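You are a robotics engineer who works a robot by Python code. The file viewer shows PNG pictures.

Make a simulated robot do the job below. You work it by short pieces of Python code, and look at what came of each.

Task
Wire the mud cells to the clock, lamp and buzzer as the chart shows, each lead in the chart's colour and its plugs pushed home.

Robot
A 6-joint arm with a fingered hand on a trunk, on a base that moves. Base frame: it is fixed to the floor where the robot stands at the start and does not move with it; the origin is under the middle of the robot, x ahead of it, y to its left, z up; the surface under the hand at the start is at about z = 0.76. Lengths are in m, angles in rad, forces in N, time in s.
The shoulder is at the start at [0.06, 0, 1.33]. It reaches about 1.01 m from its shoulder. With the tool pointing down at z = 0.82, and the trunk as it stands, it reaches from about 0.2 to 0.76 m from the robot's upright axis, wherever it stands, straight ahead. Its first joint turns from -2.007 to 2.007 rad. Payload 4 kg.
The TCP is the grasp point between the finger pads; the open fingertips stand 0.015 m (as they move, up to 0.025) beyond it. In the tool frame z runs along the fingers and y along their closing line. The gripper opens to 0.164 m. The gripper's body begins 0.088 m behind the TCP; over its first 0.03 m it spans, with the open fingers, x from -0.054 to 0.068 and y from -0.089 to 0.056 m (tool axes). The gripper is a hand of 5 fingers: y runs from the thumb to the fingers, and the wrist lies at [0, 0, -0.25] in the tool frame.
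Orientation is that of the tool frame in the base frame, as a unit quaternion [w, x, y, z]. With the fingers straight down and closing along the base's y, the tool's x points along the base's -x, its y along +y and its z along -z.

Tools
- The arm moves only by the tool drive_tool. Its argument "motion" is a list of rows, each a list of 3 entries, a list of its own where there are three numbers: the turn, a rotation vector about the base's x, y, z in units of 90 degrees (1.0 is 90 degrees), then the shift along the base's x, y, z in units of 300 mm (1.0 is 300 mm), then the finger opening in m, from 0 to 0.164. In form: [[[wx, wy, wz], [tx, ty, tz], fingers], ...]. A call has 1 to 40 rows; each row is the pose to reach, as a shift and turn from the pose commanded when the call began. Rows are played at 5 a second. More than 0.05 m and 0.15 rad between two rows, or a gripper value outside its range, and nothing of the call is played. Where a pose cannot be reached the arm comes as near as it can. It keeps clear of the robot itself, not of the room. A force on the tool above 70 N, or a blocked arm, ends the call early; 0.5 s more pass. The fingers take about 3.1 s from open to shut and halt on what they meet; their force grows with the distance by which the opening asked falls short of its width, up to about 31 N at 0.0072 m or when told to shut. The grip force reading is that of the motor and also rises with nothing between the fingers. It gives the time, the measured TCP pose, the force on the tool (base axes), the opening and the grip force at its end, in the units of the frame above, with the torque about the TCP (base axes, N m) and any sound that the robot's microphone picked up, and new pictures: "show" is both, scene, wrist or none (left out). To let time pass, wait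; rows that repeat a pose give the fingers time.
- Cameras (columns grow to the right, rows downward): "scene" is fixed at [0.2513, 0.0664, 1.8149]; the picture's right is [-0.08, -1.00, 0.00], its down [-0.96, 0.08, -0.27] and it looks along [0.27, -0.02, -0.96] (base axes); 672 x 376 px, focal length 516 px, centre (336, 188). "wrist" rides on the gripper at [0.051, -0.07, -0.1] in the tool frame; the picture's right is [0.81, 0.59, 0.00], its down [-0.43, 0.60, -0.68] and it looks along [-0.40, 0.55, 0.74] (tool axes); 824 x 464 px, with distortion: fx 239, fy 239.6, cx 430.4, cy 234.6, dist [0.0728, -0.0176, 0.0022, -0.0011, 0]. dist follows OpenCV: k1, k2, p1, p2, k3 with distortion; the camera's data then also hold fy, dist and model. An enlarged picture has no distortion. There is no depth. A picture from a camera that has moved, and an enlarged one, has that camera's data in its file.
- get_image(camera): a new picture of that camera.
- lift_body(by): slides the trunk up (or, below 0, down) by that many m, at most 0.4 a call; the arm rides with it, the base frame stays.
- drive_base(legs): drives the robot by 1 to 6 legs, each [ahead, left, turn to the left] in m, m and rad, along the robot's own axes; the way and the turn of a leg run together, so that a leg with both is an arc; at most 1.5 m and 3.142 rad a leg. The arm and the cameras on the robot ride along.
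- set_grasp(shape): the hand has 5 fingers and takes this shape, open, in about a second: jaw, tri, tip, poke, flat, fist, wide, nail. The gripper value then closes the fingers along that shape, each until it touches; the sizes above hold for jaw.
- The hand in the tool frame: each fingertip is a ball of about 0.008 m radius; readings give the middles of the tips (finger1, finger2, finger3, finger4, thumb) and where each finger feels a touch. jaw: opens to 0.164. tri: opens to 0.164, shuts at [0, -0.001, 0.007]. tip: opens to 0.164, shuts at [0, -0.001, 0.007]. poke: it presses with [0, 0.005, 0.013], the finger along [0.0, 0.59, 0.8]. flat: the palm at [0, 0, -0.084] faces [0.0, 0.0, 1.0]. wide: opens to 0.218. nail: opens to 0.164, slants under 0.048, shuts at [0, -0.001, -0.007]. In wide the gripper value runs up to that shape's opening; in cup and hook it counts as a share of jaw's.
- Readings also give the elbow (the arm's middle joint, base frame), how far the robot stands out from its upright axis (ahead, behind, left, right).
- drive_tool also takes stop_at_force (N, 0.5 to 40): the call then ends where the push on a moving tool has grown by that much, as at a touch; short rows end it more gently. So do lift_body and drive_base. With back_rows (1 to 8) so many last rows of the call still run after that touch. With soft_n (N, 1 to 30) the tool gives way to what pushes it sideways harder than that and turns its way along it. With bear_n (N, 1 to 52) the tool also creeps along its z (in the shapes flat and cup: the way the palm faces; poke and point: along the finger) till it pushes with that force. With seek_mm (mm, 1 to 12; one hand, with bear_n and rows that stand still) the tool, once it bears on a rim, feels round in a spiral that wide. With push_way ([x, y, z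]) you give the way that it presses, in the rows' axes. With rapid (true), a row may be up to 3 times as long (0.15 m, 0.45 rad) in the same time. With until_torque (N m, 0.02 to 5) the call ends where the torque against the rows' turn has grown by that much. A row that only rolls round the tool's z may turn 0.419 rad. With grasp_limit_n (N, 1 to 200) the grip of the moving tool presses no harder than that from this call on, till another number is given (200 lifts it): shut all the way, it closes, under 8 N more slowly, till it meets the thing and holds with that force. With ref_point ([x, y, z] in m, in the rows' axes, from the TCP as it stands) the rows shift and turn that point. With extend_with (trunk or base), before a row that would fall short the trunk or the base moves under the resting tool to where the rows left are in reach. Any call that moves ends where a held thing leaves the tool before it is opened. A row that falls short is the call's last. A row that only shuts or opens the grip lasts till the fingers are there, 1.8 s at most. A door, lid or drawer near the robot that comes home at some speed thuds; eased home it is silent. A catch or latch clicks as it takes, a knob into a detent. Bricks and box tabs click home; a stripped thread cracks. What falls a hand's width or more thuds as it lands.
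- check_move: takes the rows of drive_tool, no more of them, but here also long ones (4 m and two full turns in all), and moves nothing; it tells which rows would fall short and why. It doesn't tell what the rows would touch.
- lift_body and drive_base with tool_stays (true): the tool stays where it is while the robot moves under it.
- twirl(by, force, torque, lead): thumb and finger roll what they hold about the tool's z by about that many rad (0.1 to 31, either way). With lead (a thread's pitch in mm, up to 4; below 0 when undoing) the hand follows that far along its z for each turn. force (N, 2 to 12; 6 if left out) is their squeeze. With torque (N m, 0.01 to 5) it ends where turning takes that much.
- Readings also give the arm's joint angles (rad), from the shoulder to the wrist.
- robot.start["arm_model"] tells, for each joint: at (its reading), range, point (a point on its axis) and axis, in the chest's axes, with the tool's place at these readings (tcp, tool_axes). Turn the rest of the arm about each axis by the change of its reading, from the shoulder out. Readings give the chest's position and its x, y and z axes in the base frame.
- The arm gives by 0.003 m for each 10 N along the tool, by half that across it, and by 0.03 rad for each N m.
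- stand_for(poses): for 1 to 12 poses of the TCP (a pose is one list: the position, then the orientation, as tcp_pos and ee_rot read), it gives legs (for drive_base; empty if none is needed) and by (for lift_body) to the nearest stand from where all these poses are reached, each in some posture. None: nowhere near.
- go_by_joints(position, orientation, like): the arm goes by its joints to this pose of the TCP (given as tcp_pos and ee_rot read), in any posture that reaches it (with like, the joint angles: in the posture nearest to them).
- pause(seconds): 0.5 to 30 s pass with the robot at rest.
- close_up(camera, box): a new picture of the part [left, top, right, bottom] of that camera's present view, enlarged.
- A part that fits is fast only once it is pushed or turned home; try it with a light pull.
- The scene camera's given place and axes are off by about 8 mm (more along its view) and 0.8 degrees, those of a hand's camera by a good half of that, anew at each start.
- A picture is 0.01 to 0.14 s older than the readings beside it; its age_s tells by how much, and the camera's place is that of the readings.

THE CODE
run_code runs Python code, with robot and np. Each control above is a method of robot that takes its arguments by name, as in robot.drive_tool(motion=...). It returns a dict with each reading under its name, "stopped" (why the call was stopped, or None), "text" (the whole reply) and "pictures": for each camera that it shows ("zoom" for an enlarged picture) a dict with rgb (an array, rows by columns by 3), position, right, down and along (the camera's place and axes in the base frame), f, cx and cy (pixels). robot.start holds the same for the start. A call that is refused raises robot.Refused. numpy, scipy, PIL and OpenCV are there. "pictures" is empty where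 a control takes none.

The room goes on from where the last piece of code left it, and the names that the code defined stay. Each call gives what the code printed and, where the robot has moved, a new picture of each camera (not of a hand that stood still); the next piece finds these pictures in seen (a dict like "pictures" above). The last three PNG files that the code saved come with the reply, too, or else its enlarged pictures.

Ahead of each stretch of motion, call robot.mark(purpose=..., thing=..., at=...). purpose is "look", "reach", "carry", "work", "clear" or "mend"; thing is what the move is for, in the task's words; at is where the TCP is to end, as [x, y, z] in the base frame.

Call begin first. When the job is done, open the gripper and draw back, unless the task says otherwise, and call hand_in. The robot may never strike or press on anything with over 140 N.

Request:
begin()

```text
The code runs in /workdir/runs/start0.
clock: 0.0
tcp_pos: [0.4118, -0.2791, 1.0654]
ee_rot: [0.0, 0.0, 1.0, 0.0]
force: [0.9, 0.5, 0.1]
torque: [-0.01, 0.03, 0.0]
finger_gap: 0.1638
finger_force: 0.0
shape: jaw
fingertips: [[0.0844, -0.028, 0.007], [0.0533, 0.073, 0.0067], [-0.0529, 0.0732, 0.0066], [-0.0853, -0.0275, 0.0068], [-0.0002, -0.0901, 0.0068]]
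joint angles: [0.668, 0.452, 0.0, 2.093, 0.0, 0.595, -2.239]
elbow: [0.2095, -0.1173, 1.6293]
trunk travel left (down, up): [-0.858, 0.132]
robot x, y, heading: [0.0017, 0.0022, 0.003]
stands out: [0.51, 0.308, 0.308, 0.377]
chest position: [0.0011, -0.0011, 1.3289]
chest axes: [[1.0, 0.0, -0.001], [0.0, 1.0, 0.0002], [0.001, -0.0002, 1.0]]
at 0 s; pictures: scene, wrist
```

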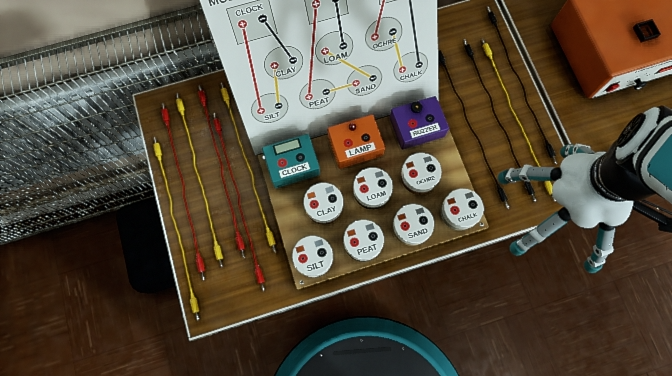

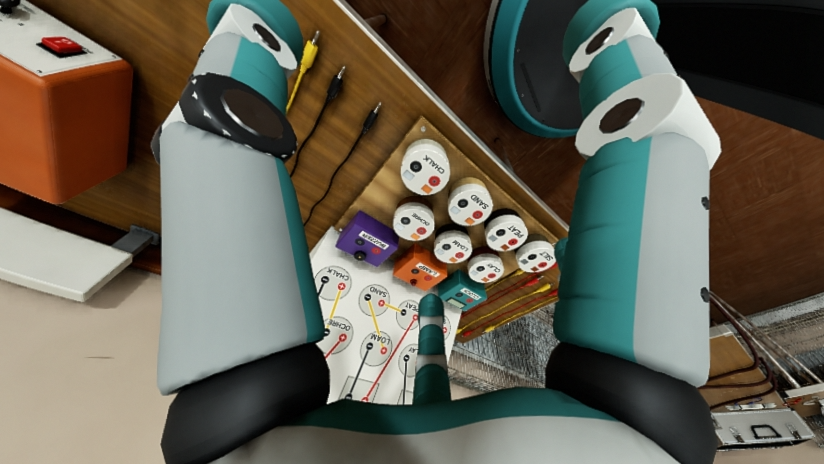

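```python
import numpy as np, cv2
from PIL import Image
print(robot.start.keys())
print({k:v for k,v in robot.start['pictures']['scene'].items() if k!='rgb'})
print({k:v for k,v in robot.start['pictures']['wrist'].items() if k!='rgb'})
print(robot.start['arm_model'])
r=robot.close_up(camera='scene',box=[190,0,460,151])
Image.fromarray(r['pictures']['zoom']['rgb']).save('chart.png')
print({k:v for k,v in r['pictures']['zoom'].items() if k!='rgb'}, r['pictures']['zoom']['rgb'].shape)
r=robot.close_up(camera='scene',box=[240,90,510,300])
Image.fromarray(r['pictures']['zoom']['rgb']).save('board.png')
r=robot.close_up(camera='scene',box=[120,70,320,340])
Image.fromarray(r['pictures']['zoom']['rgb']).save('left.png')
print(r['text'])
```

```text
dict_keys(['stopped', 'text', 'clock', 'tcp_pos', 'ee_rot', 'force', 'torque', 'finger_gap', 'finger_force', 'shape', 'fingertips', 'joint angles', 'elbow', 'trunk travel left (down, up)', 'robot x, y, heading', 'stands out', 'chest position', 'chest axes', 'pictures', 'arm_model'])
{'position': array([0.2513, 0.0664, 1.8149]), 'right': array([-0.0798, -0.9968,  0.    ]), 'down': array([-0.959 ,  0.0768, -0.2728]), 'along': array([ 0.272 , -0.0218, -0.9621]), 'f': 516.1, 'cx': 336.0, 'cy': 188.0, 'age_s': 0.08}
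{'position': array([ 0.362 , -0.3468,  1.1655]), 'right': array([-8.099e-01,  5.866e-01,  7.000e-04]), 'down': array([0.4324, 0.5962, 0.6764]), 'along': array([ 0.3963,  0.5482, -0.7365]), 'f': 239.0, 'cx': 430.4, 'cy': 234.6, 'fy': 239.6, 'dist': array([ 0.0728, -0.0176,  0.0022, -0.0011,  0.    ]), 'model': 'radial', 'age_s': 0.106}
{'at': [0.66881, 0.45274, 0.0, 2.09317, -0.00017, 0.59568, -2.23961], 'range': [[-1.95477, 1.95477], [-0.31416, 2.70526], [0.0, 0.0], [0.03491, 2.56563], [-2.86234, 2.86234], [-1.41372, 1.41372], [-3.00197, 3.00197]], 'point': [[0.0588, 0.0003, -0.0996], [0.0587, 0.0003, 0.0004], [0.0949, -0.0284, 0.0956], [0.2069, -0.117, 0.3008], [0.2892, -0.1821, 0.2156], [0.4105, -0.2778, -0.0117], [0.4105, -0.2778, -0.0817]], 'axis': [[0.001, -0.0002, -1.0], [0.6201, 0.7845, 0.0004], [0.0, 0.0, 0.0], [0.6201, 0.7845, 0.0004], [0.4411, -0.3481, -0.8272], [0.62, 0.7846, 0.0004], [0.001, -0.0003, -1.0]], 'slides': [False, False, False, False, False, False, False], 'tcp': [0.4107, -0.2778, -0.2618], 'tool_axes': [[-1.0, -0.0001, -0.001], [-0.0001, 1.0, -0.0003], [0.001, -0.0003, -1.0]]}
{'position': array([0.2513, 0.0664, 1.8149]), 'right': array([-0.0798, -0.9968,  0.    ]), 'down': array([-0.959 ,  0.0768, -0.2728]), 'along': array([ 0.272 , -0.0218, -0.9621]), 'f': 1284.5, 'cx': 363.4, 'cy': 467.9, 'age_s': 0.08} (376, 672, 3)
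1.39 times; it has an f, cx and cy of its own
at 0 s; pictures: chart.png, board.png, left.png
```

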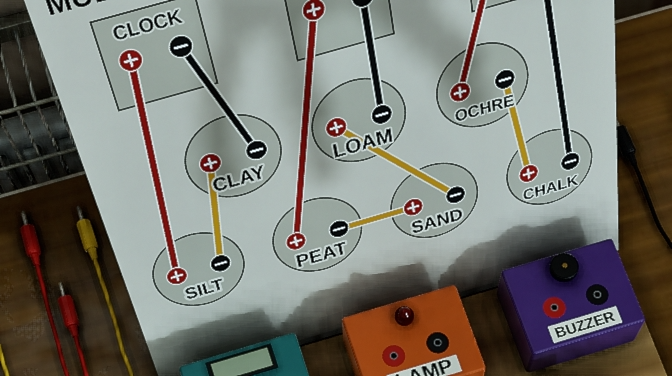

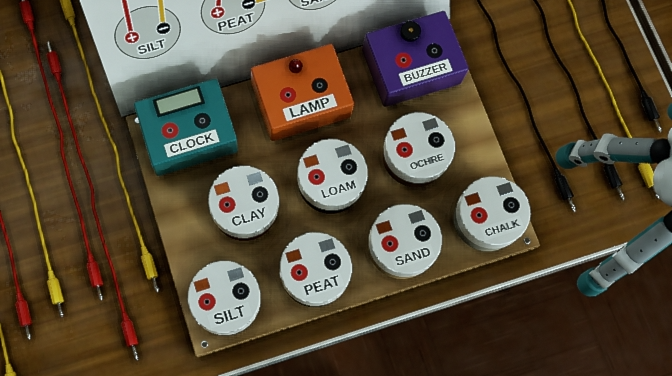

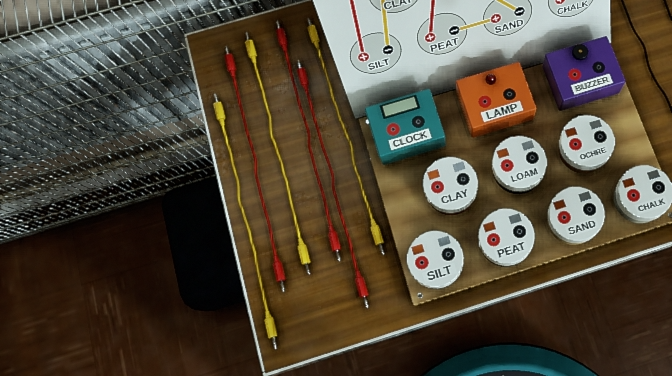

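```python
r=robot.close_up(camera='wrist',box=[290,230,500,410])
Image.fromarray(r['pictures']['zoom']['rgb']).rotate(180).save('chartw.png')
print(r['pictures']['zoom']['rgb'].shape)
r=robot.close_up(camera='scene',box=[420,0,620,220])
Image.fromarray(r['pictures']['zoom']['rgb']).save('right.png')
r=robot.close_up(camera='wrist',box=[260,10,420,150])
Image.fromarray(r['pictures']['zoom']['rgb']).save('plugw.png')
```

```text
(460, 824, 3)
at 0 s; pictures: chartw.png, right.png, plugw.png
```

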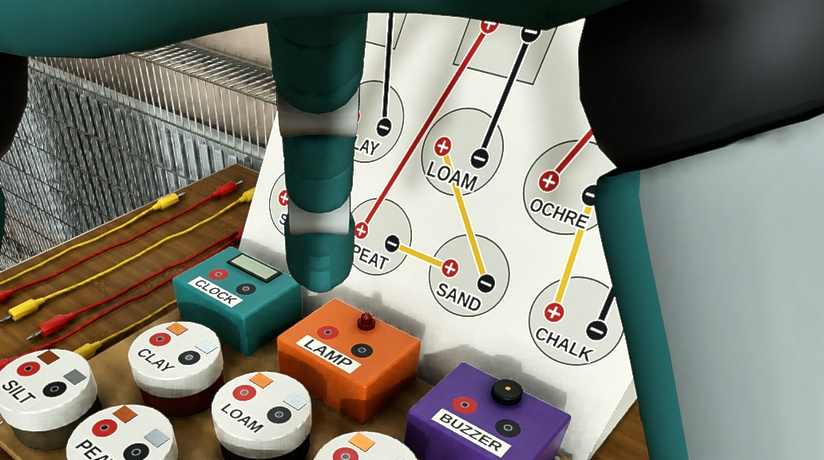

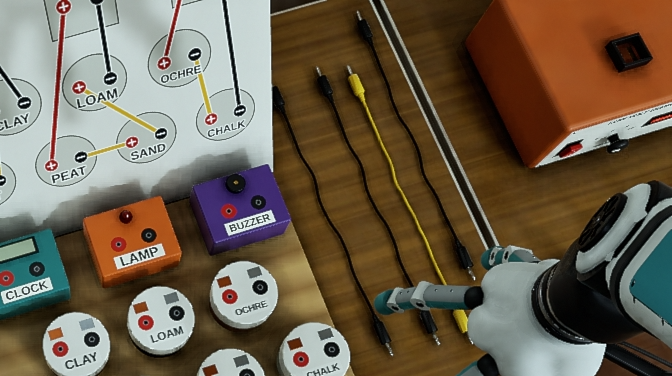

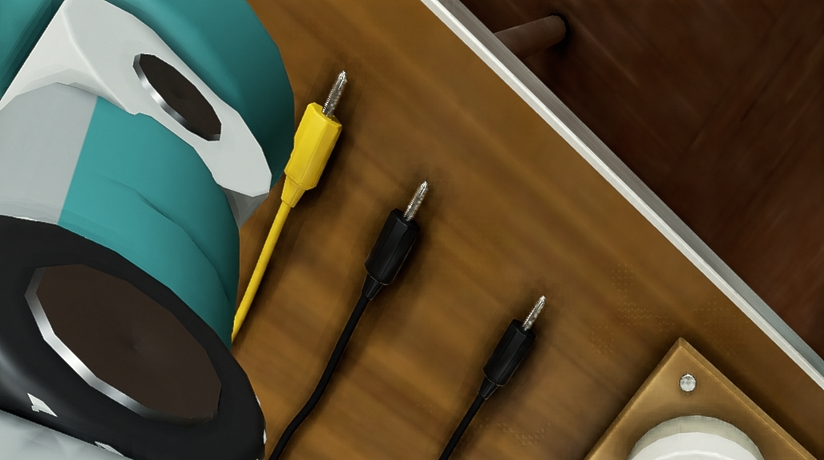

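```python
import pickle
S0=robot.start['pictures']['scene']; W0=robot.start['pictures']['wrist']
def zoom(cam,box):
    return robot.close_up(camera=cam,box=[float(b) for b in box])['pictures']['zoom']
def mosaic(cam,box,k=4):
    P=S0 if cam=='scene' else W0
    l,t,r_,b=box
    tw,th=672/k,376/k
    nx=int(np.ceil((r_-l)/tw)); ny=int(np.ceil((b-t)/th))
    out=np.zeros((ny*376,nx*672,3),np.uint8)
    for j in range(ny):
        for i in range(nx):
            z=zoom(cam,[l+i*tw,t+j*th,l+(i+1)*tw,t+(j+1)*th])
            out[j*376:(j+1)*376,i*672:(i+1)*672]=z['rgb']
            if i==0 and j==0: c=dict(z)
            #print(z['f'],z['cx'],z['cy'])
    c['rgb']=out
    return c
M0=mosaic('scene',[0,0,672,376],4)
print({k:v for k,v in M0.items() if k!='rgb'},M0['rgb'].shape)
pickle.dump((S0,W0,M0),open('start.pkl','wb'))
Image.fromarray(M0['rgb'][360:1200,1000:2000]).save('a.png')
Image.fromarray(M0['rgb'][300:1380,500:1200]).save('b.png')
Image.fromarray(M0['rgb'][0:900,1700:2400]).save('c.png')
```

```text
{'position': array([0.2513, 0.0664, 1.8149]), 'right': array([-0.0798, -0.9968,  0.    ]), 'down': array([-0.959 ,  0.0768, -0.2728]), 'along': array([ 0.272 , -0.0218, -0.9621]), 'f': 2064.4, 'cx': 1344.0, 'cy': 752.0, 'age_s': 0.08} (1504, 2688, 3)
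at 0 s; pictures: a.png, b.png, c.png
```

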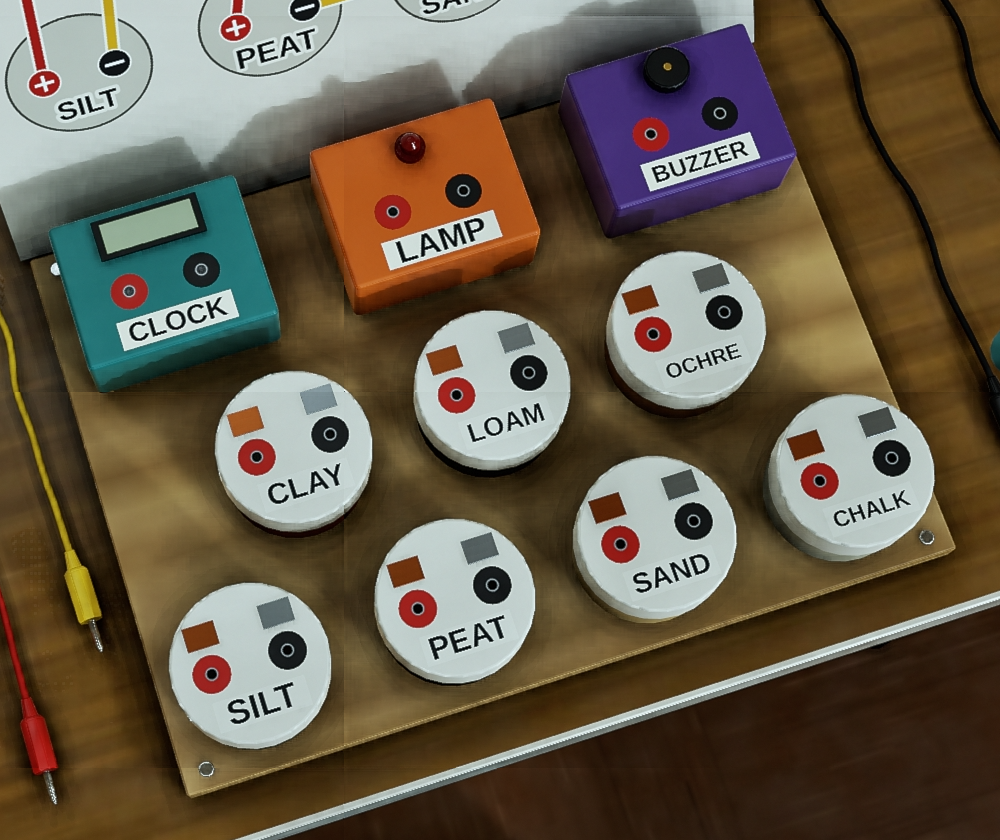

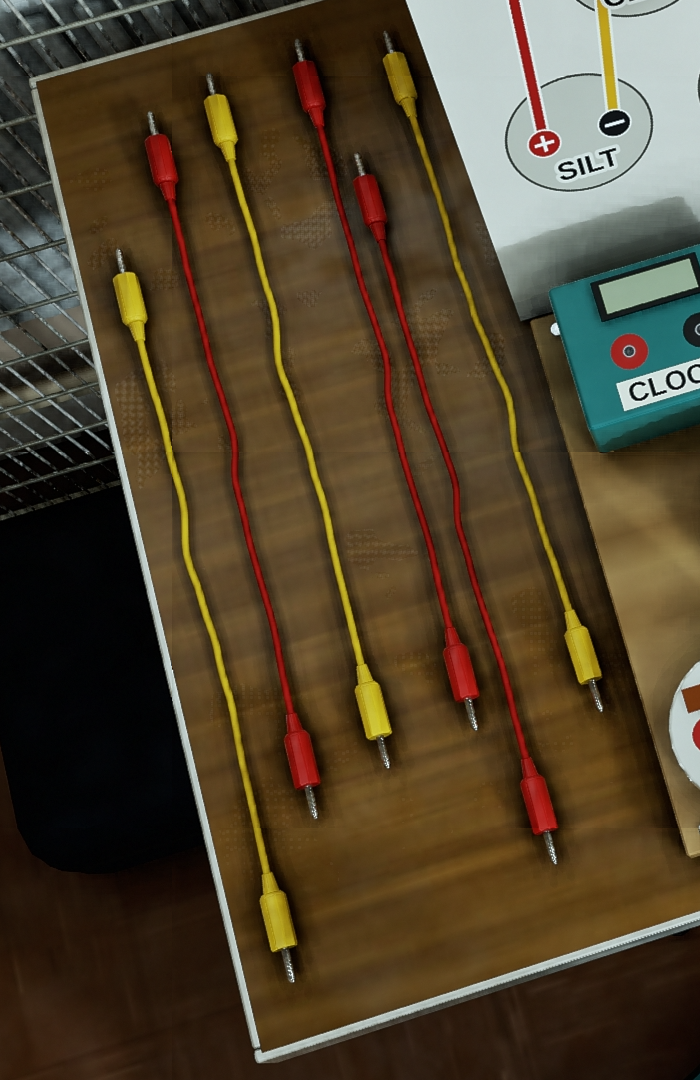

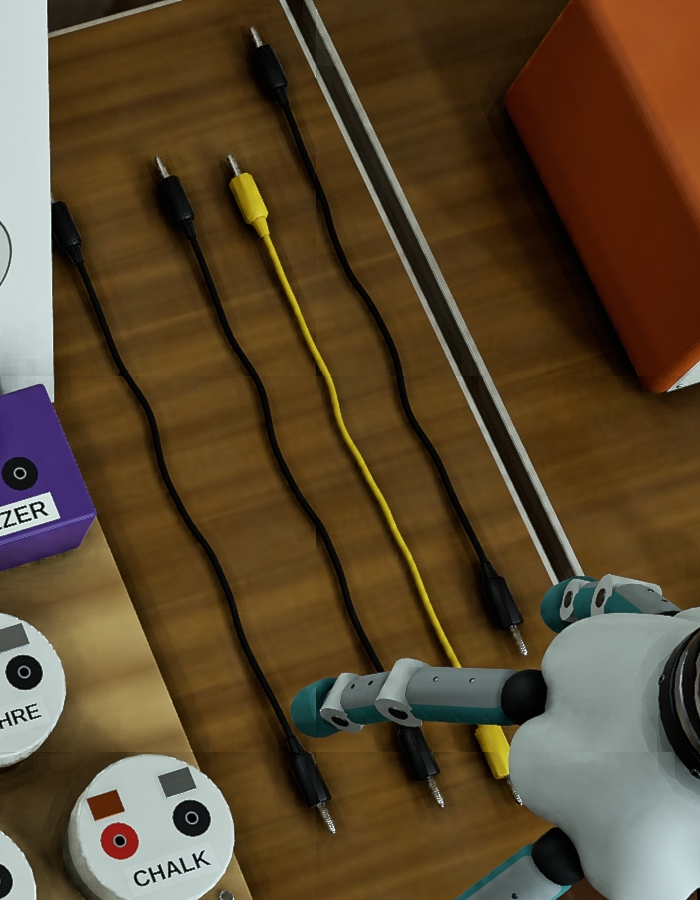

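```python
def ray(P,u,v):
    if 'dist' in P:
        K=np.array([[P['f'],0,P['cx']],[0,P['fy'],P['cy']],[0,0,1.]])
        x,y=cv2.undistortPoints(np.array([[[u,v]]],float),K,np.array(P['dist'],float))[0,0]
    else:
        x,y=(u-P['cx'])/P['f'],(v-P['cy'])/P.get('fy',P['f'])
    d=P['right']*x+P['down']*y+P['along']
    return d/np.linalg.norm(d)
def onz(P,u,v,z):
    d=ray(P,u,v); return P['position']+d*(z-P['position'][2])/d[2]
def proj(P,X):
    d=np.asarray(X,float)-P['position']
    x,y,z=d@P['right'],d@P['down'],d@P['along']
    x,y=x/z,y/z
    if 'dist' in P:
        k1,k2,p1,p2,k3=P['dist']; r2=x*x+y*y; s=1+k1*r2+k2*r2*r2+k3*r2**3
        x,y=x*s+2*p1*x*y+p2*(r2+2*x*x), y*s+p1*(r2+2*y*y)+2*p2*x*y
    return np.stack([P['cx']+P['f']*x,P['cy']+P.get('fy',P['f'])*y],-1)
def tri(rays):
    A=np.zeros((3,3));b=np.zeros(3)
    for o,d in rays:
        M=np.eye(3)-np.outer(d,d);A+=M;b+=M@o
    X=np.linalg.solve(A,b)
    return X,[float(np.linalg.norm(np.cross(X-o,d))) for o,d in rays]
Wz=zoom('wrist',[320,110,580,330])
print({k:v for k,v in Wz.items() if k!='rgb'},Wz['rgb'].shape)
Image.fromarray(Wz['rgb']).save('a.png')
Wz2=zoom('wrist',[330,130,510,231])
Wz3=zoom('wrist',[340,205,560,329])
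Image.fromarray(Wz2['rgb']).save('b.png')
Image.fromarray(Wz3['rgb']).save('c.png')
for z in (Wz2,Wz3): print({k:v for k,v in z.items() if k!='rgb'})
for n,(u,v) in dict(tblNL=(757,1355),tblFL=(535,380),boardNL=(1190,1157),boardNR=(1955,908),boardFL=(1032,620)).items():
    print(n,onz(M0,u,v,0.76).round(3))
```

```text
{'position': array([ 0.362 , -0.3468,  1.1655]), 'right': array([-8.099e-01,  5.866e-01,  7.000e-04]), 'down': array([0.4324, 0.5962, 0.6764]), 'along': array([ 0.3963,  0.5482, -0.7365]), 'f': 508.3, 'cx': 371.9, 'cy': 260.3, 'age_s': 0.106} (460, 824, 3)
{'position': array([ 0.362 , -0.3468,  1.1655]), 'right': array([-8.099e-01,  5.866e-01,  7.000e-04]), 'down': array([0.4324, 0.5962, 0.6764]), 'along': array([ 0.3963,  0.5482, -0.7365]), 'f': 1103.3, 'cx': 458.1, 'cy': 476.3, 'age_s': 0.106}
{'position': array([ 0.362 , -0.3468,  1.1655]), 'right': array([-8.099e-01,  5.866e-01,  7.000e-04]), 'down': array([0.4324, 0.5962, 0.6764]), 'along': array([ 0.3963,  0.5482, -0.7365]), 'f': 897.9, 'cx': 340.6, 'cy': 110.7, 'age_s': 0.106}
tblNL [0.266 0.354 0.76 ]
tblFL [0.801 0.477 0.76 ]
boardNL [0.345 0.137 0.76 ]
boardNR [ 0.44  -0.267  0.76 ]
boardFL [0.637 0.205 0.76 ]
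at 0 s; pictures: a.png, b.png, c.png
```

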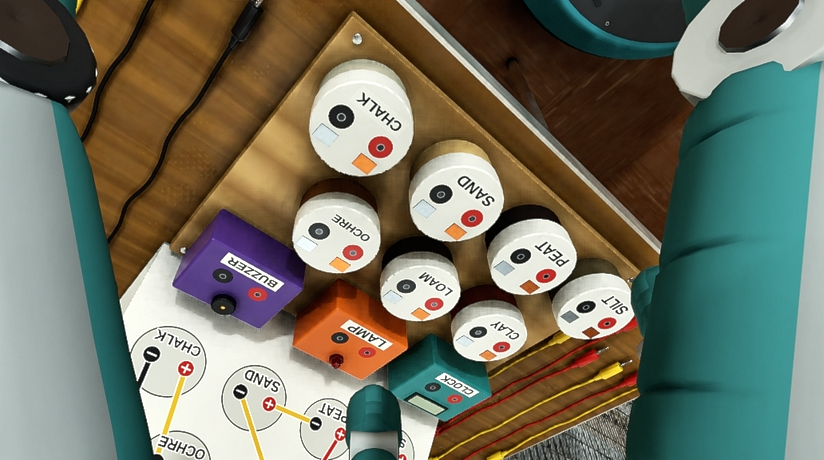

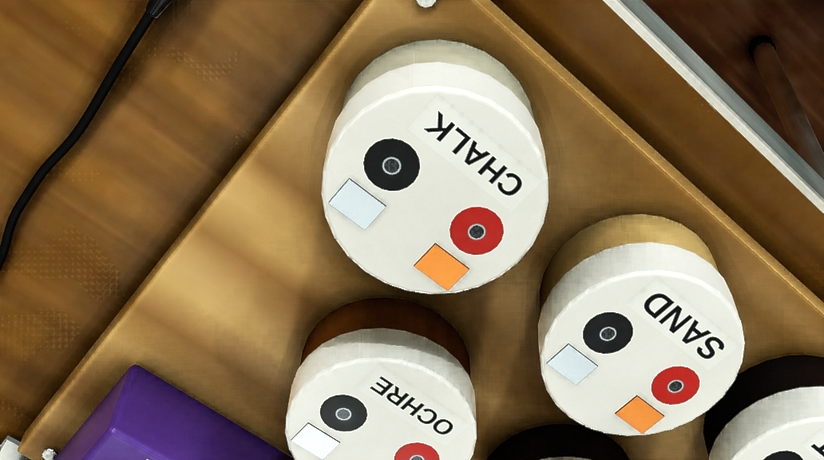

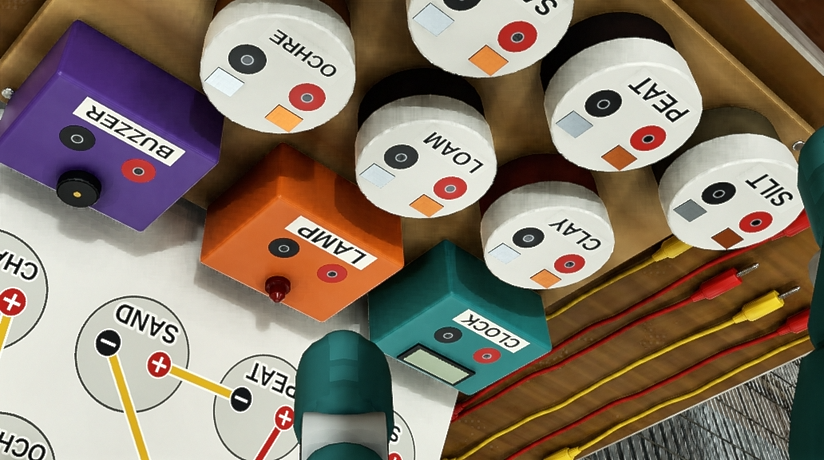

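```python
sc={'CLOCK+':(129,291),'CLOCK-':(201,269),'LAMP+':(393,211),'LAMP-':(463,190),'BUZZER+':(650,134),'BUZZER-':(719,113),
'CLAY+':(256,456),'CLAY-':(330,433),'LOAM+':(456,395),'LOAM-':(528,372),'OCHRE+':(653,333),'OCHRE-':(724,312),
'SILT+':(211,673),'SILT-':(287,650),'PEAT+':(417,608),'PEAT-':(492,584),'SAND+':(620,544),'SAND-':(693,521),'CHALK+':(819,481),'CHALK-':(891,457)}
sc={k:(u+1000,v+360) for k,(u,v) in sc.items()}
wr={'CHALK+':(Wz2,476,231),'CHALK-':(Wz2,391,165),'SAND+':(Wz2,675,386),'SAND-':(Wz2,607,333),'OCHRE-':(Wz3,247,59),'OCHRE+':(Wz3,307,97),
'BUZZER-':(Wz3,77,138),'BUZZER+':(Wz3,138,171),'LAMP-':(Wz3,284,248),'LAMP+':(Wz3,332,273),'CLOCK-':(Wz3,447,335),'CLOCK+':(Wz3,486,355),
'LOAM-':(Wz3,401,157),'LOAM+':(Wz3,450,188),'CLAY-':(Wz3,528,238),'CLAY+':(Wz3,569,264),'PEAT-':(Wz3,602,103),'PEAT+':(Wz3,648,138),'SILT-':(Wz3,718,193),'SILT+':(Wz3,755,222)}
from scipy import ndimage as ndi
def disc_center(img,u,v,red,R=32):
    u0,v0=int(round(u)),int(round(v))
    x0,y0=max(u0-R,0),max(v0-R,0)
    p=img[y0:v0+R+1,x0:u0+R+1].astype(float)
    yy,xx=np.mgrid[:p.shape[0],:p.shape[1]]
    rr=np.hypot(xx+x0-u,yy+y0-v)
    col=np.median(p[(rr>R*0.22)&(rr<R*0.33)],axis=0)
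    out=np.median(p[(rr>R*0.8)&(rr<R*0.95)],axis=0)
    t=((p-out)@(col-out))/((col-out)@(col-out))
    e=np.linalg.norm(p-col,axis=2)/np.linalg.norm(col-out)
    m=ndi.binary_fill_holes((e<0.5))
    lab,n=ndi.label(m); l=lab[v0-y0,u0-x0]
    m=lab==l
    return xx[m].mean()+x0+0.5,yy[m].mean()+y0+0.5,m.sum()
obsS={};obsW={}
for k in sc:
    a=disc_center(M0['rgb'],*sc[k],k[-1]=='+',30)
    P,u,v=wr[k]
    b=disc_center(P['rgb'],u,v,k[-1]=='+',42 if P is Wz2 else 28)
    if np.hypot(a[0]-sc[k][0]-.5,a[1]-sc[k][1]-.5)>1.6: a=(sc[k][0]+.5,sc[k][1]+.5,0)
    if np.hypot(b[0]-u-.5,b[1]-v-.5)>1.6: b=(u+.5,v+.5,0)
    obsS[k]=a[:2];obsW[k]=(P,)+b[:2]
    X,e=tri([(M0['position'],ray(M0,*a[:2])),(P['position'],ray(P,*b[:2]))])
    print(k,np.round(a,1),np.round(b,1),X.round(4),np.round(e,4))
```

```text
CLOCK+ [1129.4  651.6 1040. ] [487.  355.7 339. ] [0.5939 0.1472 0.8272] [0.0022 0.0022]
CLOCK- [1201.4  629.8 1028. ] [448. 335. 358.] [0.6025 0.1103 0.8272] [0.0021 0.0021]
LAMP+ [1392.8  572.2 1006. ] [332.2 273.5 452. ] [0.6251 0.011  0.8279] [0.0018 0.0018]
LAMP- [1463.5  550.9  981. ] [283.9 247.9 486. ] [ 0.6335 -0.026   0.8282] [0.0017 0.0017]
BUZZER+ [1650.9  494.5  962. ] [138.6 170.7 641. ] [ 0.6557 -0.1249  0.8295] [0.0012 0.0012]
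BUZZER- [1719.9  473.6  951. ] [ 77.4 138.1 722. ] [ 0.6641 -0.1617  0.8298] [0.001 0.001]
CLAY+ [1256.8  817.1 1095. ] [569.5 263.8 458. ] [0.5033 0.0892 0.8264] [0.0024 0.0024]
CLAY- [1330.1  794.5 1086. ] [528.3 237.8 500. ] [0.5119 0.0522 0.8268] [0.0024 0.0024]
LOAM+ [1456.6  755.3 1063. ] [450.4 188.2 596. ] [ 0.5266 -0.0121  0.8273] [0.0022 0.0022]
LOAM- [1528.8  732.9 1051. ] [401.  156.9 659. ] [ 0.5351 -0.0491  0.8276] [0.0021 0.0021]
OCHRE+ [1653.1  694.5 1035. ] [307.2  97.2 797. ] [ 0.5495 -0.1132  0.8285] [0.0019 0.0019]
OCHRE- [1724.1  672.4 1022. ] [247.4  59.2 895. ] [ 0.5578 -0.15    0.8291] [0.0017 0.0017]
SILT+ [1211.9 1034.5 1196. ] [755.8 222.2 522. ] [0.3985 0.1184 0.8254] [0.0028 0.0028]
SILT- [1287.6 1010.3 1175. ] [718.8 193.2 580. ] [0.4072 0.0814 0.8255] [0.0027 0.0027]
PEAT+ [1417.8  968.9 1156. ] [648.  138.4 695. ] [0.4221 0.0171 0.8259] [0.0027 0.0027]
PEAT- [1492.2  945.2 1148. ] [603.4 103.6 775. ] [ 0.4306 -0.02    0.8262] [0.0026 0.0026]
SAND+ [1620.4  904.4 1127. ] [ 675.4  385.4 1434. ] [ 0.4454 -0.0843  0.8269] [0.0025 0.0025]
SAND- [1693.6  881.1 1115. ] [ 607.9  332.9 1616. ] [ 0.4539 -0.1213  0.8275] [0.0024 0.0024]
CHALK+ [1819.6  841.1 1100. ] [ 476.7  230.9 2016. ] [ 0.4684 -0.1853  0.8288] [0.0022 0.0022]
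CHALK- [1891.6  818.1 1084. ] [ 391.7  164.8 2295. ] [ 0.4767 -0.222   0.83  ] [0.0021 0.0021]
at 0 s; pictures: none, as the robot has not moved
```

```python
robot.mark(purpose='reach',thing='lead plug',at=[0.4118,-0.2791,1.0654])
r=robot.set_grasp(shape='tip')
print(r['text'])
```

```text
clock: 0.9
tcp_pos: [0.4118, -0.2793, 1.0656]
ee_rot: [0.0, 0.0, 1.0, 0.0]
force: [-0.4, -0.6, 0.5]
torque: [-0.02, 0.01, 0.02]
finger_gap: 0.1638
finger_force: 0.1
shape: tip
fingertips: [[0.1111, -0.0358, -0.0091], [0.0533, 0.073, 0.0067], [-0.0529, 0.0732, 0.0066], [-0.1104, -0.0369, -0.0089], [-0.0002, -0.0901, 0.0068]]
joint angles: [0.668, 0.454, 0.0, 2.093, -0.002, 0.597, -2.239]
elbow: [0.2095, -0.1173, 1.6293]
trunk travel left (down, up): [-0.858, 0.132]
robot x, y, heading: [0.0017, 0.0022, 0.003]
stands out: [0.537, 0.308, 0.308, 0.378]
chest position: [0.0011, -0.0011, 1.3289]
chest axes: [[1.0, 0.0, -0.001], [0.0, 1.0, 0.0002], [0.001, -0.0002, 1.0]]
at 1 s; pictures: scene, wrist
```

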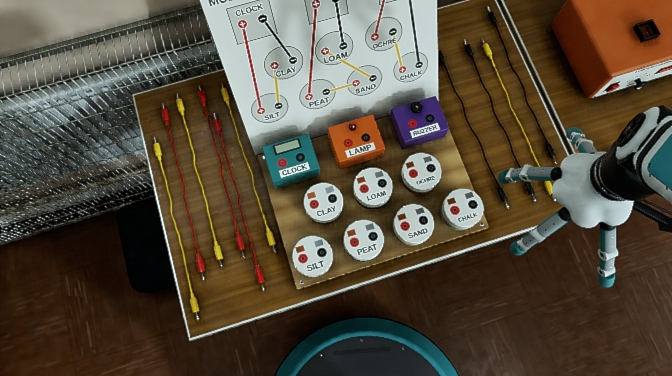

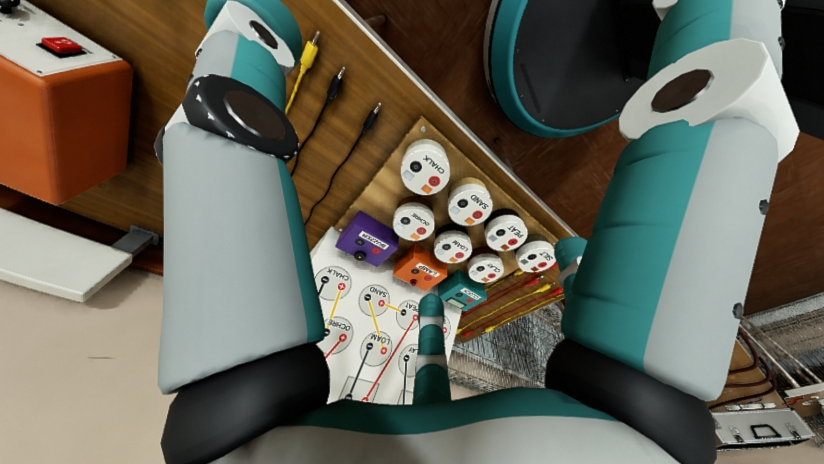

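```python
from scipy.spatial.transform import Rotation as Rot
from scipy.optimize import least_squares
ang=np.radians(12.95)
U=np.array([np.cos(ang),np.sin(ang),0]);V=np.array([-np.sin(ang),np.cos(ang),0]);Z=np.array([0,0,1.])
def uv(X): X=np.asarray(X); return np.array([X@U,X@V,X[...,2]]).T
def xyz(u,v,z): return u*U+v*V+z*Z
np.set_printoptions(suppress=True,precision=4,linewidth=150)
for n,pts in dict(CLOCK=[(50,228),(236,176),(278,308),(92,365)],LAMP=[(310,152),(492,99),(539,231),(356,285)],BUZZER=[(566,75),(746,25),(795,153),(616,207)]).items():
    print(n,[uv(onz(M0,u+1000,v+360,0.8275)).round(3)[:2].tolist() for u,v in pts])
for n,(u,v) in dict(siltL=(170,668),siltR=(331,662),siltT=(248,584),siltB=(254,748)).items(): print(n,uv(onz(M0,u+1000,v+360,0.8255)))
# triangulate some common points
def T2(ps,Pw,pw): 
    X,e=tri([(M0['position'],ray(M0,*ps)),(Pw['position'],ray(Pw,*pw))]); return uv(X).round(4),np.round(e,4)
print('screw NR',T2((1927,897),Wz,(357,39)))
print('board NR',T2((1955,908),Wz,(353,11)))
print('screw NL',T2((1206,1129),Wz3,(798,146)))
print('black tip',T2((1700+334,832),zoom('wrist',[260,10,420,150]),(544,296)))
k=672/270.
def cs(u,v): return ((190+u/k)*4,(v/k)*4)
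print('chart SAND-',T2(cs(455,194),Wz,(240,392)))
print('chart CHALK-',T2(cs(570,160),Wz,(151,353)))
print('chart PEAT-',T2(cs(338,229),Wz,(316,424)))
print('chart BR',T2((1753,402),Wz,(167,243)))
for n,(u,v) in dict(tblNL=(757,1355),tblFL=(535,380),tblN2=(1990,965),tblFR=(1980,0),tblR=(2260,580)).items(): print(n,uv(onz(M0,u,v,0.76)))
for n,(u,v) in dict(boardNL=(1190,1157),boardNR=(1955,908),boardFL=(1032,620)).items(): print(n,uv(onz(M0,u,v,0.772)))
Lp={'Y1':[(292,981),(283,948),(275,893),(270,873),(119,249)],'R1':[(314,818),(307,785),(297,733),(293,714),(151,112)],'Y2':[(388,768),(379,736),(368,684),(363,664),(209,74)],
'R2':[(476,729),(467,698),(455,646),(451,628),(297,40)],'R3':[(554,863),(545,831),(533,777),(528,757),(358,153)],'Y3':[(601,711),(591,679),(578,628),(572,610),(386,32)]}
Lp={k:[(u+500,v+300) for u,v in p] for k,p in Lp.items()}
Rp={'K1':[(334,832),(320,802),(301,753),(293,735),(45,180)],'K2':[(442,806),(429,776),(409,728),(402,710),(157,156)],'Y4':[(521,805),(507,775),(487,727),(480,709),(229,155)],'K3':[(525,654),(513,625),(493,578),(486,561),(252,27)]}
Lp.update({k:[(u+1700,v) for u,v in p] for k,p in Rp.items()})
for k_,p in Lp.items():
    X=np.array([onz(M0,u,v,0.767) for u,v in p])
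    print(k_,uv(X[0])[:2],uv(X[-1])[:2],np.linalg.norm(X-X[0],axis=1))
```

```text
CLOCK [[0.655, 0.041], [0.653, -0.058], [0.579, -0.058], [0.578, 0.04]]
LAMP [[0.654, -0.098], [0.654, -0.197], [0.578, -0.196], [0.579, -0.099]]
BUZZER [[0.655, -0.238], [0.654, -0.337], [0.579, -0.335], [0.579, -0.238]]
siltL [0.4212 0.045  0.8255]
siltR [ 0.4007 -0.0296  0.8255]
siltT [ 0.449  -0.0025  0.8255]
siltB [0.3727 0.0176 0.8255]
screw NR (array([ 0.3784, -0.34  ,  0.785 ]), array([0.0025, 0.0025]))
board NR (array([ 0.3685, -0.3535,  0.778 ]), array([0.0014, 0.0014]))
screw NL (array([0.3785, 0.0432, 0.7788]), array([0.0032, 0.0032]))
black tip (array([ 0.3936, -0.4078,  0.7782]), array([0.0018, 0.0018]))
chart SAND- (array([ 0.7185, -0.2159,  0.8623]), array([0.0011, 0.0011]))
chart CHALK- (array([ 0.7192, -0.3164,  0.8611]), array([0.0004, 0.0004]))
chart PEAT- (array([ 0.718 , -0.1153,  0.8619]), array([0.0016, 0.0016]))
chart BR (array([ 0.6638, -0.3549,  0.7749]), array([0.0004, 0.0004]))
tblNL [0.3386 0.2854 0.76  ]
tblFL [0.8878 0.2849 0.76  ]
tblN2 [ 0.3357 -0.3652  0.76  ]
tblFR [ 0.8731 -0.5804  0.76  ]
tblR [ 0.4878 -0.5862  0.76  ]
boardNL [0.3652 0.0554 0.772 ]
boardNR [ 0.3678 -0.3551  0.772 ]
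boardFL [0.6621 0.0563 0.772 ]
Y1 [0.3671 0.2592] [0.7709 0.2596] [0.     0.0168 0.044  0.0542 0.4038]
R1 [0.4411 0.2303] [0.8452 0.2257] [0.     0.0171 0.0443 0.0544 0.4041]
Y2 [0.4543 0.1888] [0.8581 0.19  ] [0.     0.0171 0.0447 0.0555 0.4039]
R2 [0.46   0.1413] [0.8637 0.1384] [0.     0.0167 0.0446 0.0543 0.4037]
R3 [0.3834 0.1212] [0.7868 0.1223] [0.     0.0166 0.0445 0.055  0.4034]
Y3 [0.4497 0.0782] [0.8535 0.0898] [0.     0.0174 0.0449 0.0549 0.404 ]
K1 [ 0.3934 -0.4114] [ 0.7987 -0.4026] [0.     0.0172 0.0449 0.0554 0.4054]
K2 [ 0.3893 -0.4708] [ 0.7939 -0.4695] [0.     0.0171 0.0445 0.0549 0.4046]
Y4 [ 0.3773 -0.5105] [ 0.782  -0.5092] [0.     0.0172 0.0446 0.0549 0.4047]
K3 [ 0.4532 -0.5468] [ 0.857  -0.5538] [0.     0.017  0.045  0.0552 0.4038]
at 1 s; pictures: 029_zoom.png
```

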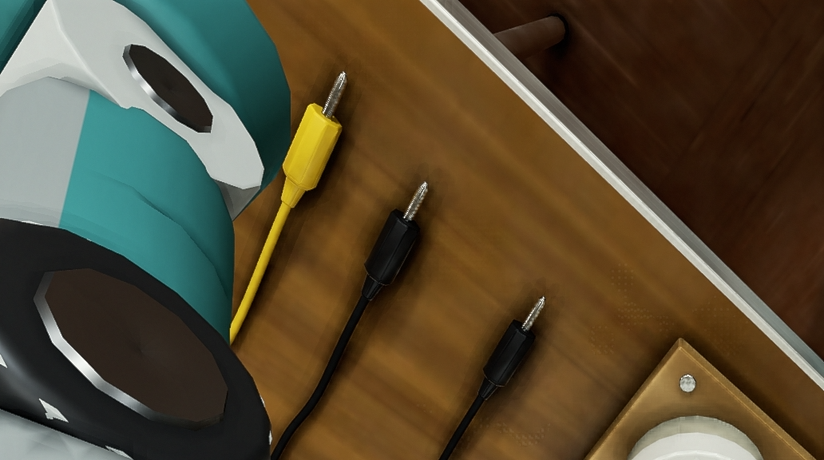

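```python
AM=robot.start['arm_model']
def fk(q):
    R=np.eye(3);t=np.zeros(3);pts=[]
    for i in range(7):
        a=np.array(AM['axis'][i]);p=np.array(AM['point'][i])
        pts.append(R@p+t)
        if np.linalg.norm(a)<0.5: continue
        Ri=Rot.from_rotvec(a/np.linalg.norm(a)*(q[i]-AM['at'][i])).as_matrix()
        t=t+R@(p-Ri@p);R=R@Ri
    return R@np.array(AM['tcp'])+t,R@np.array(AM['tool_axes']).T,pts
def q2R(q): return Rot.from_quat([q[1],q[2],q[3],q[0]]).as_matrix()
def R2q(R):
    x,y,z,w=Rot.from_matrix(R).as_quat(); return [w,x,y,z]
def Rtool(psi,ty=0,tx=0):
    # psi: heading of tool x from the board's depth axis (deg); ty>0 dips tool +x ; tx>0 dips tool +y
    a=np.radians(psi); x=np.cos(a)*U+np.sin(a)*V; z=-Z; y=np.cross(z,x)
    R=np.array([x,y,z]).T
    return R@Rot.from_euler('y',-ty,degrees=True).as_matrix()@Rot.from_euler('x',tx,degrees=True).as_matrix()
class St: pass
st=St(); st.p=np.array([0.4118,-0.2791,1.0654]); st.R=q2R([0,0,1,0]); st.g=0.164; st.last=r; st.log=[]
def upd(r,resync=False):
    st.last=r; st.mp=np.array(r['tcp_pos']); st.mR=q2R(r['ee_rot']); st.log.append({k:v for k,v in r.items() if k!='pictures'})
    if resync: st.p=st.mp.copy(); st.R=st.mR.copy()
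upd(r)
def rows_of(poses):
    rows=[];prev=np.zeros(3)
    for p,R,g in poses:
        w=Rot.from_matrix(R@st.R.T).as_rotvec(); n=np.linalg.norm(w)
        if n>2.0:
            w2=w-w/n*2*np.pi
            if np.linalg.norm(w2-prev)<np.linalg.norm(w-prev): w=w2
        prev=w
        rows.append([(w/(np.pi/2)).tolist(),((p-st.p)/0.3).tolist(),float(np.clip(g,0,0.164))])
    return rows
def brief(r):
    print('t',r['clock'],'uvz',uv(np.array(r['tcp_pos'])),'err mm',((st.mp-st.p)*1e3).round(1),'deg',np.degrees(Rot.from_matrix(st.mR@st.R.T).as_rotvec()).round(2),'F',r['force'],'T',r['torque'],'gap',r['finger_gap'],'grip',r['finger_force'],'stopped',r['stopped'])
    print('  q',r['joint angles'],'chest',r['chest position'])
    known=('clock','tcp_pos','ee_rot','force:','torque','finger_gap','finger_force','shape','joint angles','elbow','trunk','robot x','stands out','chest')
    for l in r['text'].split('\n'):
        if not l.startswith(known): print('  ',l)
def play(poses,quiet=False,**kw):
    while len(poses):
        ch,poses=poses[:40],poses[40:]
        r=robot.drive_tool(motion=rows_of(ch),**kw)
        st.p,st.R,st.g=np.array(ch[-1][0]),ch[-1][1],ch[-1][2]
        upd(r,resync=bool(r['stopped']) or 'bear_n' in kw or 'soft_n' in kw)
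        if r['stopped']: break
    if not quiet: brief(r)
    return r
from scipy.interpolate import PchipInterpolator
def path(way,step=0.035,astep=0.13,ease=True,start=None):
    # smooth path through waypoints (p,R,g)
    W=[start or (st.p,st.R,st.g)]+list(way)
    d=[0]
    for a,b in zip(W[:-1],W[1:]):
        d.append(d[-1]+max(np.linalg.norm(b[0]-a[0])/step,Rot.from_matrix(b[1]@a[1].T).magnitude()/astep,abs(b[2]-a[2])/0.02,1e-3))
    Q=[np.array(R2q(w[1])) for w in W]
    for i in range(1,len(Q)):
        if Q[i]@Q[i-1]<0: Q[i]=-Q[i]
    f=PchipInterpolator(d,np.array([np.r_[w[0],q,w[2]] for w,q in zip(W,Q)]))
    s=np.linspace(0,d[-1],600); Y=f(s); Rs=Rot.from_quat(Y[:,[4,5,6,3]])
    c=np.maximum.reduce([np.linalg.norm(np.diff(Y[:,:3],axis=0),axis=1)/step,(Rs[1:]*Rs[:-1].inv()).magnitude()/astep,np.abs(np.diff(Y[:,7]))/0.02])+1e-9
    c=np.r_[0,np.cumsum(c)]; L=c[-1]
    if ease and L>2:
        n=int(np.ceil(L+1)); w=np.ones(n); w[0]=w[-1]=0.5
    else:
        n=max(1,int(np.ceil(L-1e-3))); w=np.ones(n)
    Y=f(np.interp(np.cumsum(w)/w.sum()*L,c,s))
    out=[(y[:3],q2R(y[3:7]),y[7]) for y in Y]; out[-1]=tuple(W[-1])
    return out
def chk(poses):
    r=robot.check_move(motion=rows_of(poses[::max(1,int(np.ceil(len(poses)/39)))]+[poses[-1]])); print(r['text'])
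P=path([(xyz(0.425,-0.411,0.87),Rtool(180),0.05)])
print(len(P)); chk(P)
print(Rtool(180,10))
```

```text
8
every row is in reach
fingertips at the last pose, as now bent (base frame): [[0.406, -0.364, 0.881], [0.438, -0.245, 0.865], [0.542, -0.221, 0.865], [0.623, -0.314, 0.881], [0.526, -0.392, 0.865]]
[[-0.9598 -0.2241  0.1692]
 [-0.2207  0.9746  0.0389]
 [-0.1736  0.     -0.9848]]
at 1 s; pictures: scene, wrist
```

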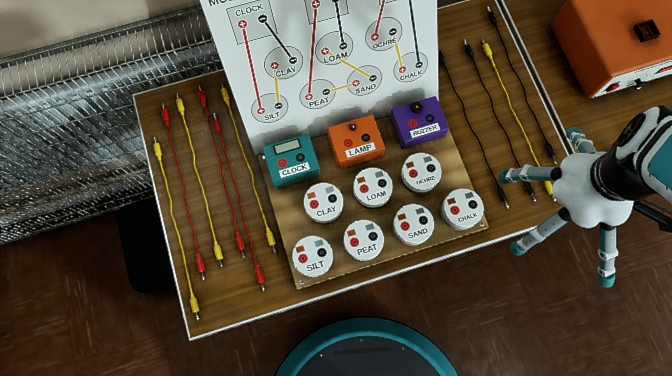

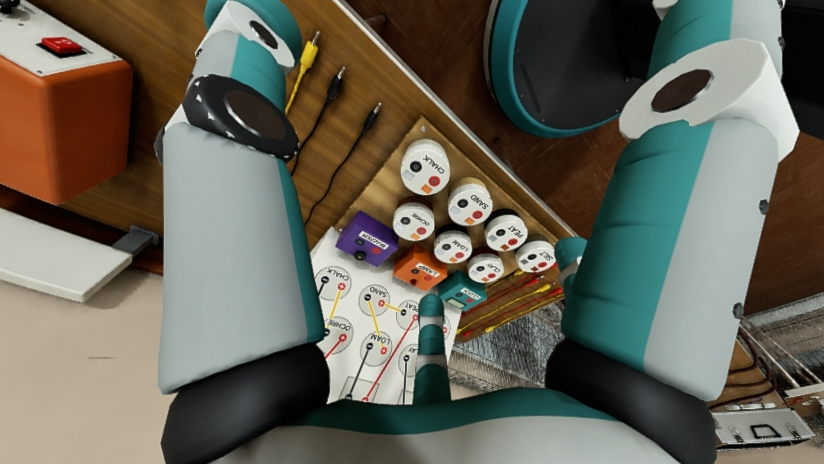

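```python
SK={}
for k in sc:
    P_,u,v=obsW[k]; SK[k]=tri([(M0['position'],ray(M0,*obsS[k])),(P_['position'],ray(P_,u,v))])[0]
CAL={'wrist':np.zeros(6),'scene':np.zeros(6)}
def fix(P,cam,c=None):
    c=CAL[cam] if c is None else c
    A=np.array([P['right'],P['down'],P['along']]).T
    uu,_,vt=np.linalg.svd(A);A=uu@vt
    B=A@Rot.from_rotvec(c[:3]).as_matrix()
    Q=dict(P);Q.update(position=P['position']+A@c[3:],right=B[:,0],down=B[:,1],along=B[:,2]);return Q
def view(cam): return robot.get_image(camera=cam)['pictures'][cam]
def zoom_at(cam,P,X,k=6):
    H,Wd=P['rgb'].shape[:2]
    Pf=fix(P,cam)
    if (X-Pf['position'])@Pf['along']<0.02: return None
    u,v=proj(Pf,X)
    if not(5<u<Wd-5 and 5<v<H-5): return None
    w,h=Wd/k,H/k
    l=np.clip(u-w/2,0,Wd-w);t=np.clip(v-h/2,0,H-h)
    return zoom(cam,[l,t,l+w,t+h])
def rectify(Pf,X,ex,ey,half,res):
    hx,hy=(half,half) if np.isscalar(half) else half
    a=np.arange(-hx,hx+res/2,res);b=np.arange(-hy,hy+res/2,res)
    G=X+a[None,:,None]*ex+b[:,None,None]*ey
    m=proj(Pf,G).astype(np.float32)-0.5
    return cv2.remap(Pf['rgb'],m[...,0],m[...,1],cv2.INTER_LINEAR)
def find_disc(Pf,X,red,half=0.02,R0=0.009):
    res=1e-4;img=rectify(Pf,X,-V,-U,half,res).astype(float);n=img.shape[0];c0=(n-1)/2
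    g=ndi.gaussian_filter(img,(2,2,0))
    gx=ndi.sobel(g,1)/8;gy=ndi.sobel(g,0)/8
    mag=np.sqrt((gx**2+gy**2).sum(2)); mag=np.minimum(mag,np.percentile(mag,93))
    yy,xx=np.mgrid[-100:101,-100:101];ring=(np.abs(np.hypot(xx,yy)-R0/res)<4).astype(np.float32)
    sc_=cv2.filter2D(mag.astype(np.float32),-1,ring/ring.sum(),borderType=cv2.BORDER_CONSTANT)
    m=95;sub=sc_[m:-m,m:-m];j,i=np.unravel_index(sub.argmax(),sub.shape);cx,cy=i+m,j+m
    th=np.linspace(0,2*np.pi,90,endpoint=False);R=R0/res
    for it,wd in enumerate((16,9)):
        rs=np.arange(R-wd,R+wd,0.5)
        px=cx+np.cos(th)[:,None]*rs;py=cy+np.sin(th)[:,None]*rs
        prof=np.stack([ndi.map_coordinates(g[...,c],[py,px],order=1) for c in range(3)],-1)
        dd=np.linalg.norm(np.gradient(prof,axis=1),axis=2)
        w=np.maximum(dd-0.6*dd.max(1,keepdims=True),0)+1e-9
        re=(w*rs).sum(1)/w.sum(1)
        ex,ey=cx+np.cos(th)*re,cy+np.sin(th)*re
        s=least_squares(lambda p:np.hypot(ex-p[0],ey-p[1])-p[2],[cx,cy,R],loss='cauchy',f_scale=1.0)
        cx,cy,R=s.x
    inl=(np.abs(s.fun)<2.5).mean()
    Xc=X+(cx-c0)*res*(-V)+(cy-c0)*res*(-U)
    return Xc,R*res,inl,img.astype(np.uint8),(cx,cy,R)
OBS=[]
def sight(cam,names=None,half=0.02,minq=0.85,save=None,rec=True):
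    P=view(cam);tiles=[];got={}
    for k in (names or SK):
        z=zoom_at(cam,P,SK[k],6 if cam=='scene' or np.linalg.norm(SK[k]-P['position'])>0.14 else 4)
        if z is None: continue
        zf=fix(z,cam)
        Xc,R,q,img,c=find_disc(zf,SK[k],k[-1]=='+',half)
        ok=q>=minq and abs(R-0.009)<0.0008
        cv2.circle(img,(int(c[0]),int(c[1])),int(c[2]),(0,255,0) if ok else (255,0,255),2);cv2.putText(img,k,(5,30),0,1,(0,0,255),2)
        tiles.append(cv2.resize(img,(160,160),interpolation=cv2.INTER_AREA))
        if ok:
            got[k]=(Xc,R,q,zf)
            if rec: OBS.append(dict(cam=cam,name=k,P={a:b for a,b in z.items() if a!='rgb'},px=proj(zf,Xc),R=R,dist=np.linalg.norm(Xc-zf['position']),pose=len(st.log)))
    if save and tiles:
        while len(tiles)%5: tiles.append(np.zeros((160,160,3),np.uint8))
        Image.fromarray(np.vstack([np.hstack(tiles[i:i+5]) for i in range(0,len(tiles),5)])).save(save)
    for k,(Xc,R,q,zf) in got.items(): print(k,'d(uv) mm',(uv(Xc-SK[k])[:2]*1e3).round(1),'R',round(R*1e3,2),'q',round(q,2),end=' | ')
    print()
    return got
g=sight('scene',save='a.png');g=sight('wrist',save='b.png')
```

```text
CLOCK+ d(uv) mm [-2.1  1. ] R 9.4 q 1.0 | CLOCK- d(uv) mm [-2.  1.] R 9.38 q 1.0 | LAMP+ d(uv) mm [-1.6  1. ] R 9.41 q 1.0 | LAMP- d(uv) mm [-1.5  1.1] R 9.32 q 1.0 | BUZZER+ d(uv) mm [-1.   0.9] R 9.36 q 1.0 | BUZZER- d(uv) mm [-0.8  0.8] R 9.35 q 1.0 | CLAY+ d(uv) mm [-2.4  0.9] R 9.32 q 1.0 | CLAY- d(uv) mm [-2.3  0.9] R 9.31 q 1.0 | LOAM+ d(uv) mm [-2.1  1. ] R 9.31 q 1.0 | LOAM- d(uv) mm [-2.  1.] R 9.3 q 1.0 | OCHRE+ d(uv) mm [-1.7  1. ] R 9.3 q 1.0 | OCHRE- d(uv) mm [-1.5  1. ] R 9.28 q 1.0 | SILT+ d(uv) mm [-2.7  0.6] R 9.34 q 1.0 | SILT- d(uv) mm [-2.7  0.6] R 9.32 q 1.0 | PEAT+ d(uv) mm [-2.7  0.6] R 9.33 q 1.0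 | PEAT- d(uv) mm [-2.6  0.7] R 9.31 q 1.0 | SAND+ d(uv) mm [-2.5  0.8] R 9.32 q 1.0 | SAND- d(uv) mm [-2.3  0.9] R 9.3 q 1.0 | CHALK+ d(uv) mm [-2.1  0.9] R 9.31 q 1.0 | CHALK- d(uv) mm [-2.  1.] R 9.28 q 1.0 | 
LAMP+ d(uv) mm [ 2.1 -0.4] R 9.44 q 1.0 | LAMP- d(uv) mm [ 1.8 -0.5] R 9.35 q 1.0 | BUZZER+ d(uv) mm [ 1.5 -0.6] R 9.3 q 1.0 | BUZZER- d(uv) mm [ 1.2 -0.6] R 9.36 q 1.0 | CLAY+ d(uv) mm [ 2.7 -0.1] R 9.35 q 1.0 | CLAY- d(uv) mm [ 2.7 -0.3] R 9.33 q 1.0 | LOAM+ d(uv) mm [ 2.5 -0.5] R 9.32 q 1.0 | LOAM- d(uv) mm [ 2.3 -0.4] R 9.31 q 1.0 | OCHRE+ d(uv) mm [ 2.1 -0.5] R 9.31 q 1.0 | OCHRE- d(uv) mm [ 1.8 -0.6] R 9.27 q 1.0 | SILT+ d(uv) mm [3. 0.] R 9.37 q 1.0 | SILT- d(uv) mm [ 3.  -0.1] R 9.33 q 1.0 | PEAT+ d(uv) mm [ 2.8 -0.2] R 9.33 q 1.0 | PEAT- d(uv) mm [ 2.8 -0.2] R 9.32 q 1.0 | SAND+ d(uv) mm [ 2.6 -0.5] R 9.3 q 1.0 | SAND- d(uv) mm [ 2.5 -0.5] R 9.27 q 1.0 | CHALK+ d(uv) mm [ 2.4 -0.5] R 9.26 q 1.0 | CHALK- d(uv) mm [ 2.2 -0.5] R 9.21 q 1.0 |
at 1 s; pictures: a.png, b.png
```

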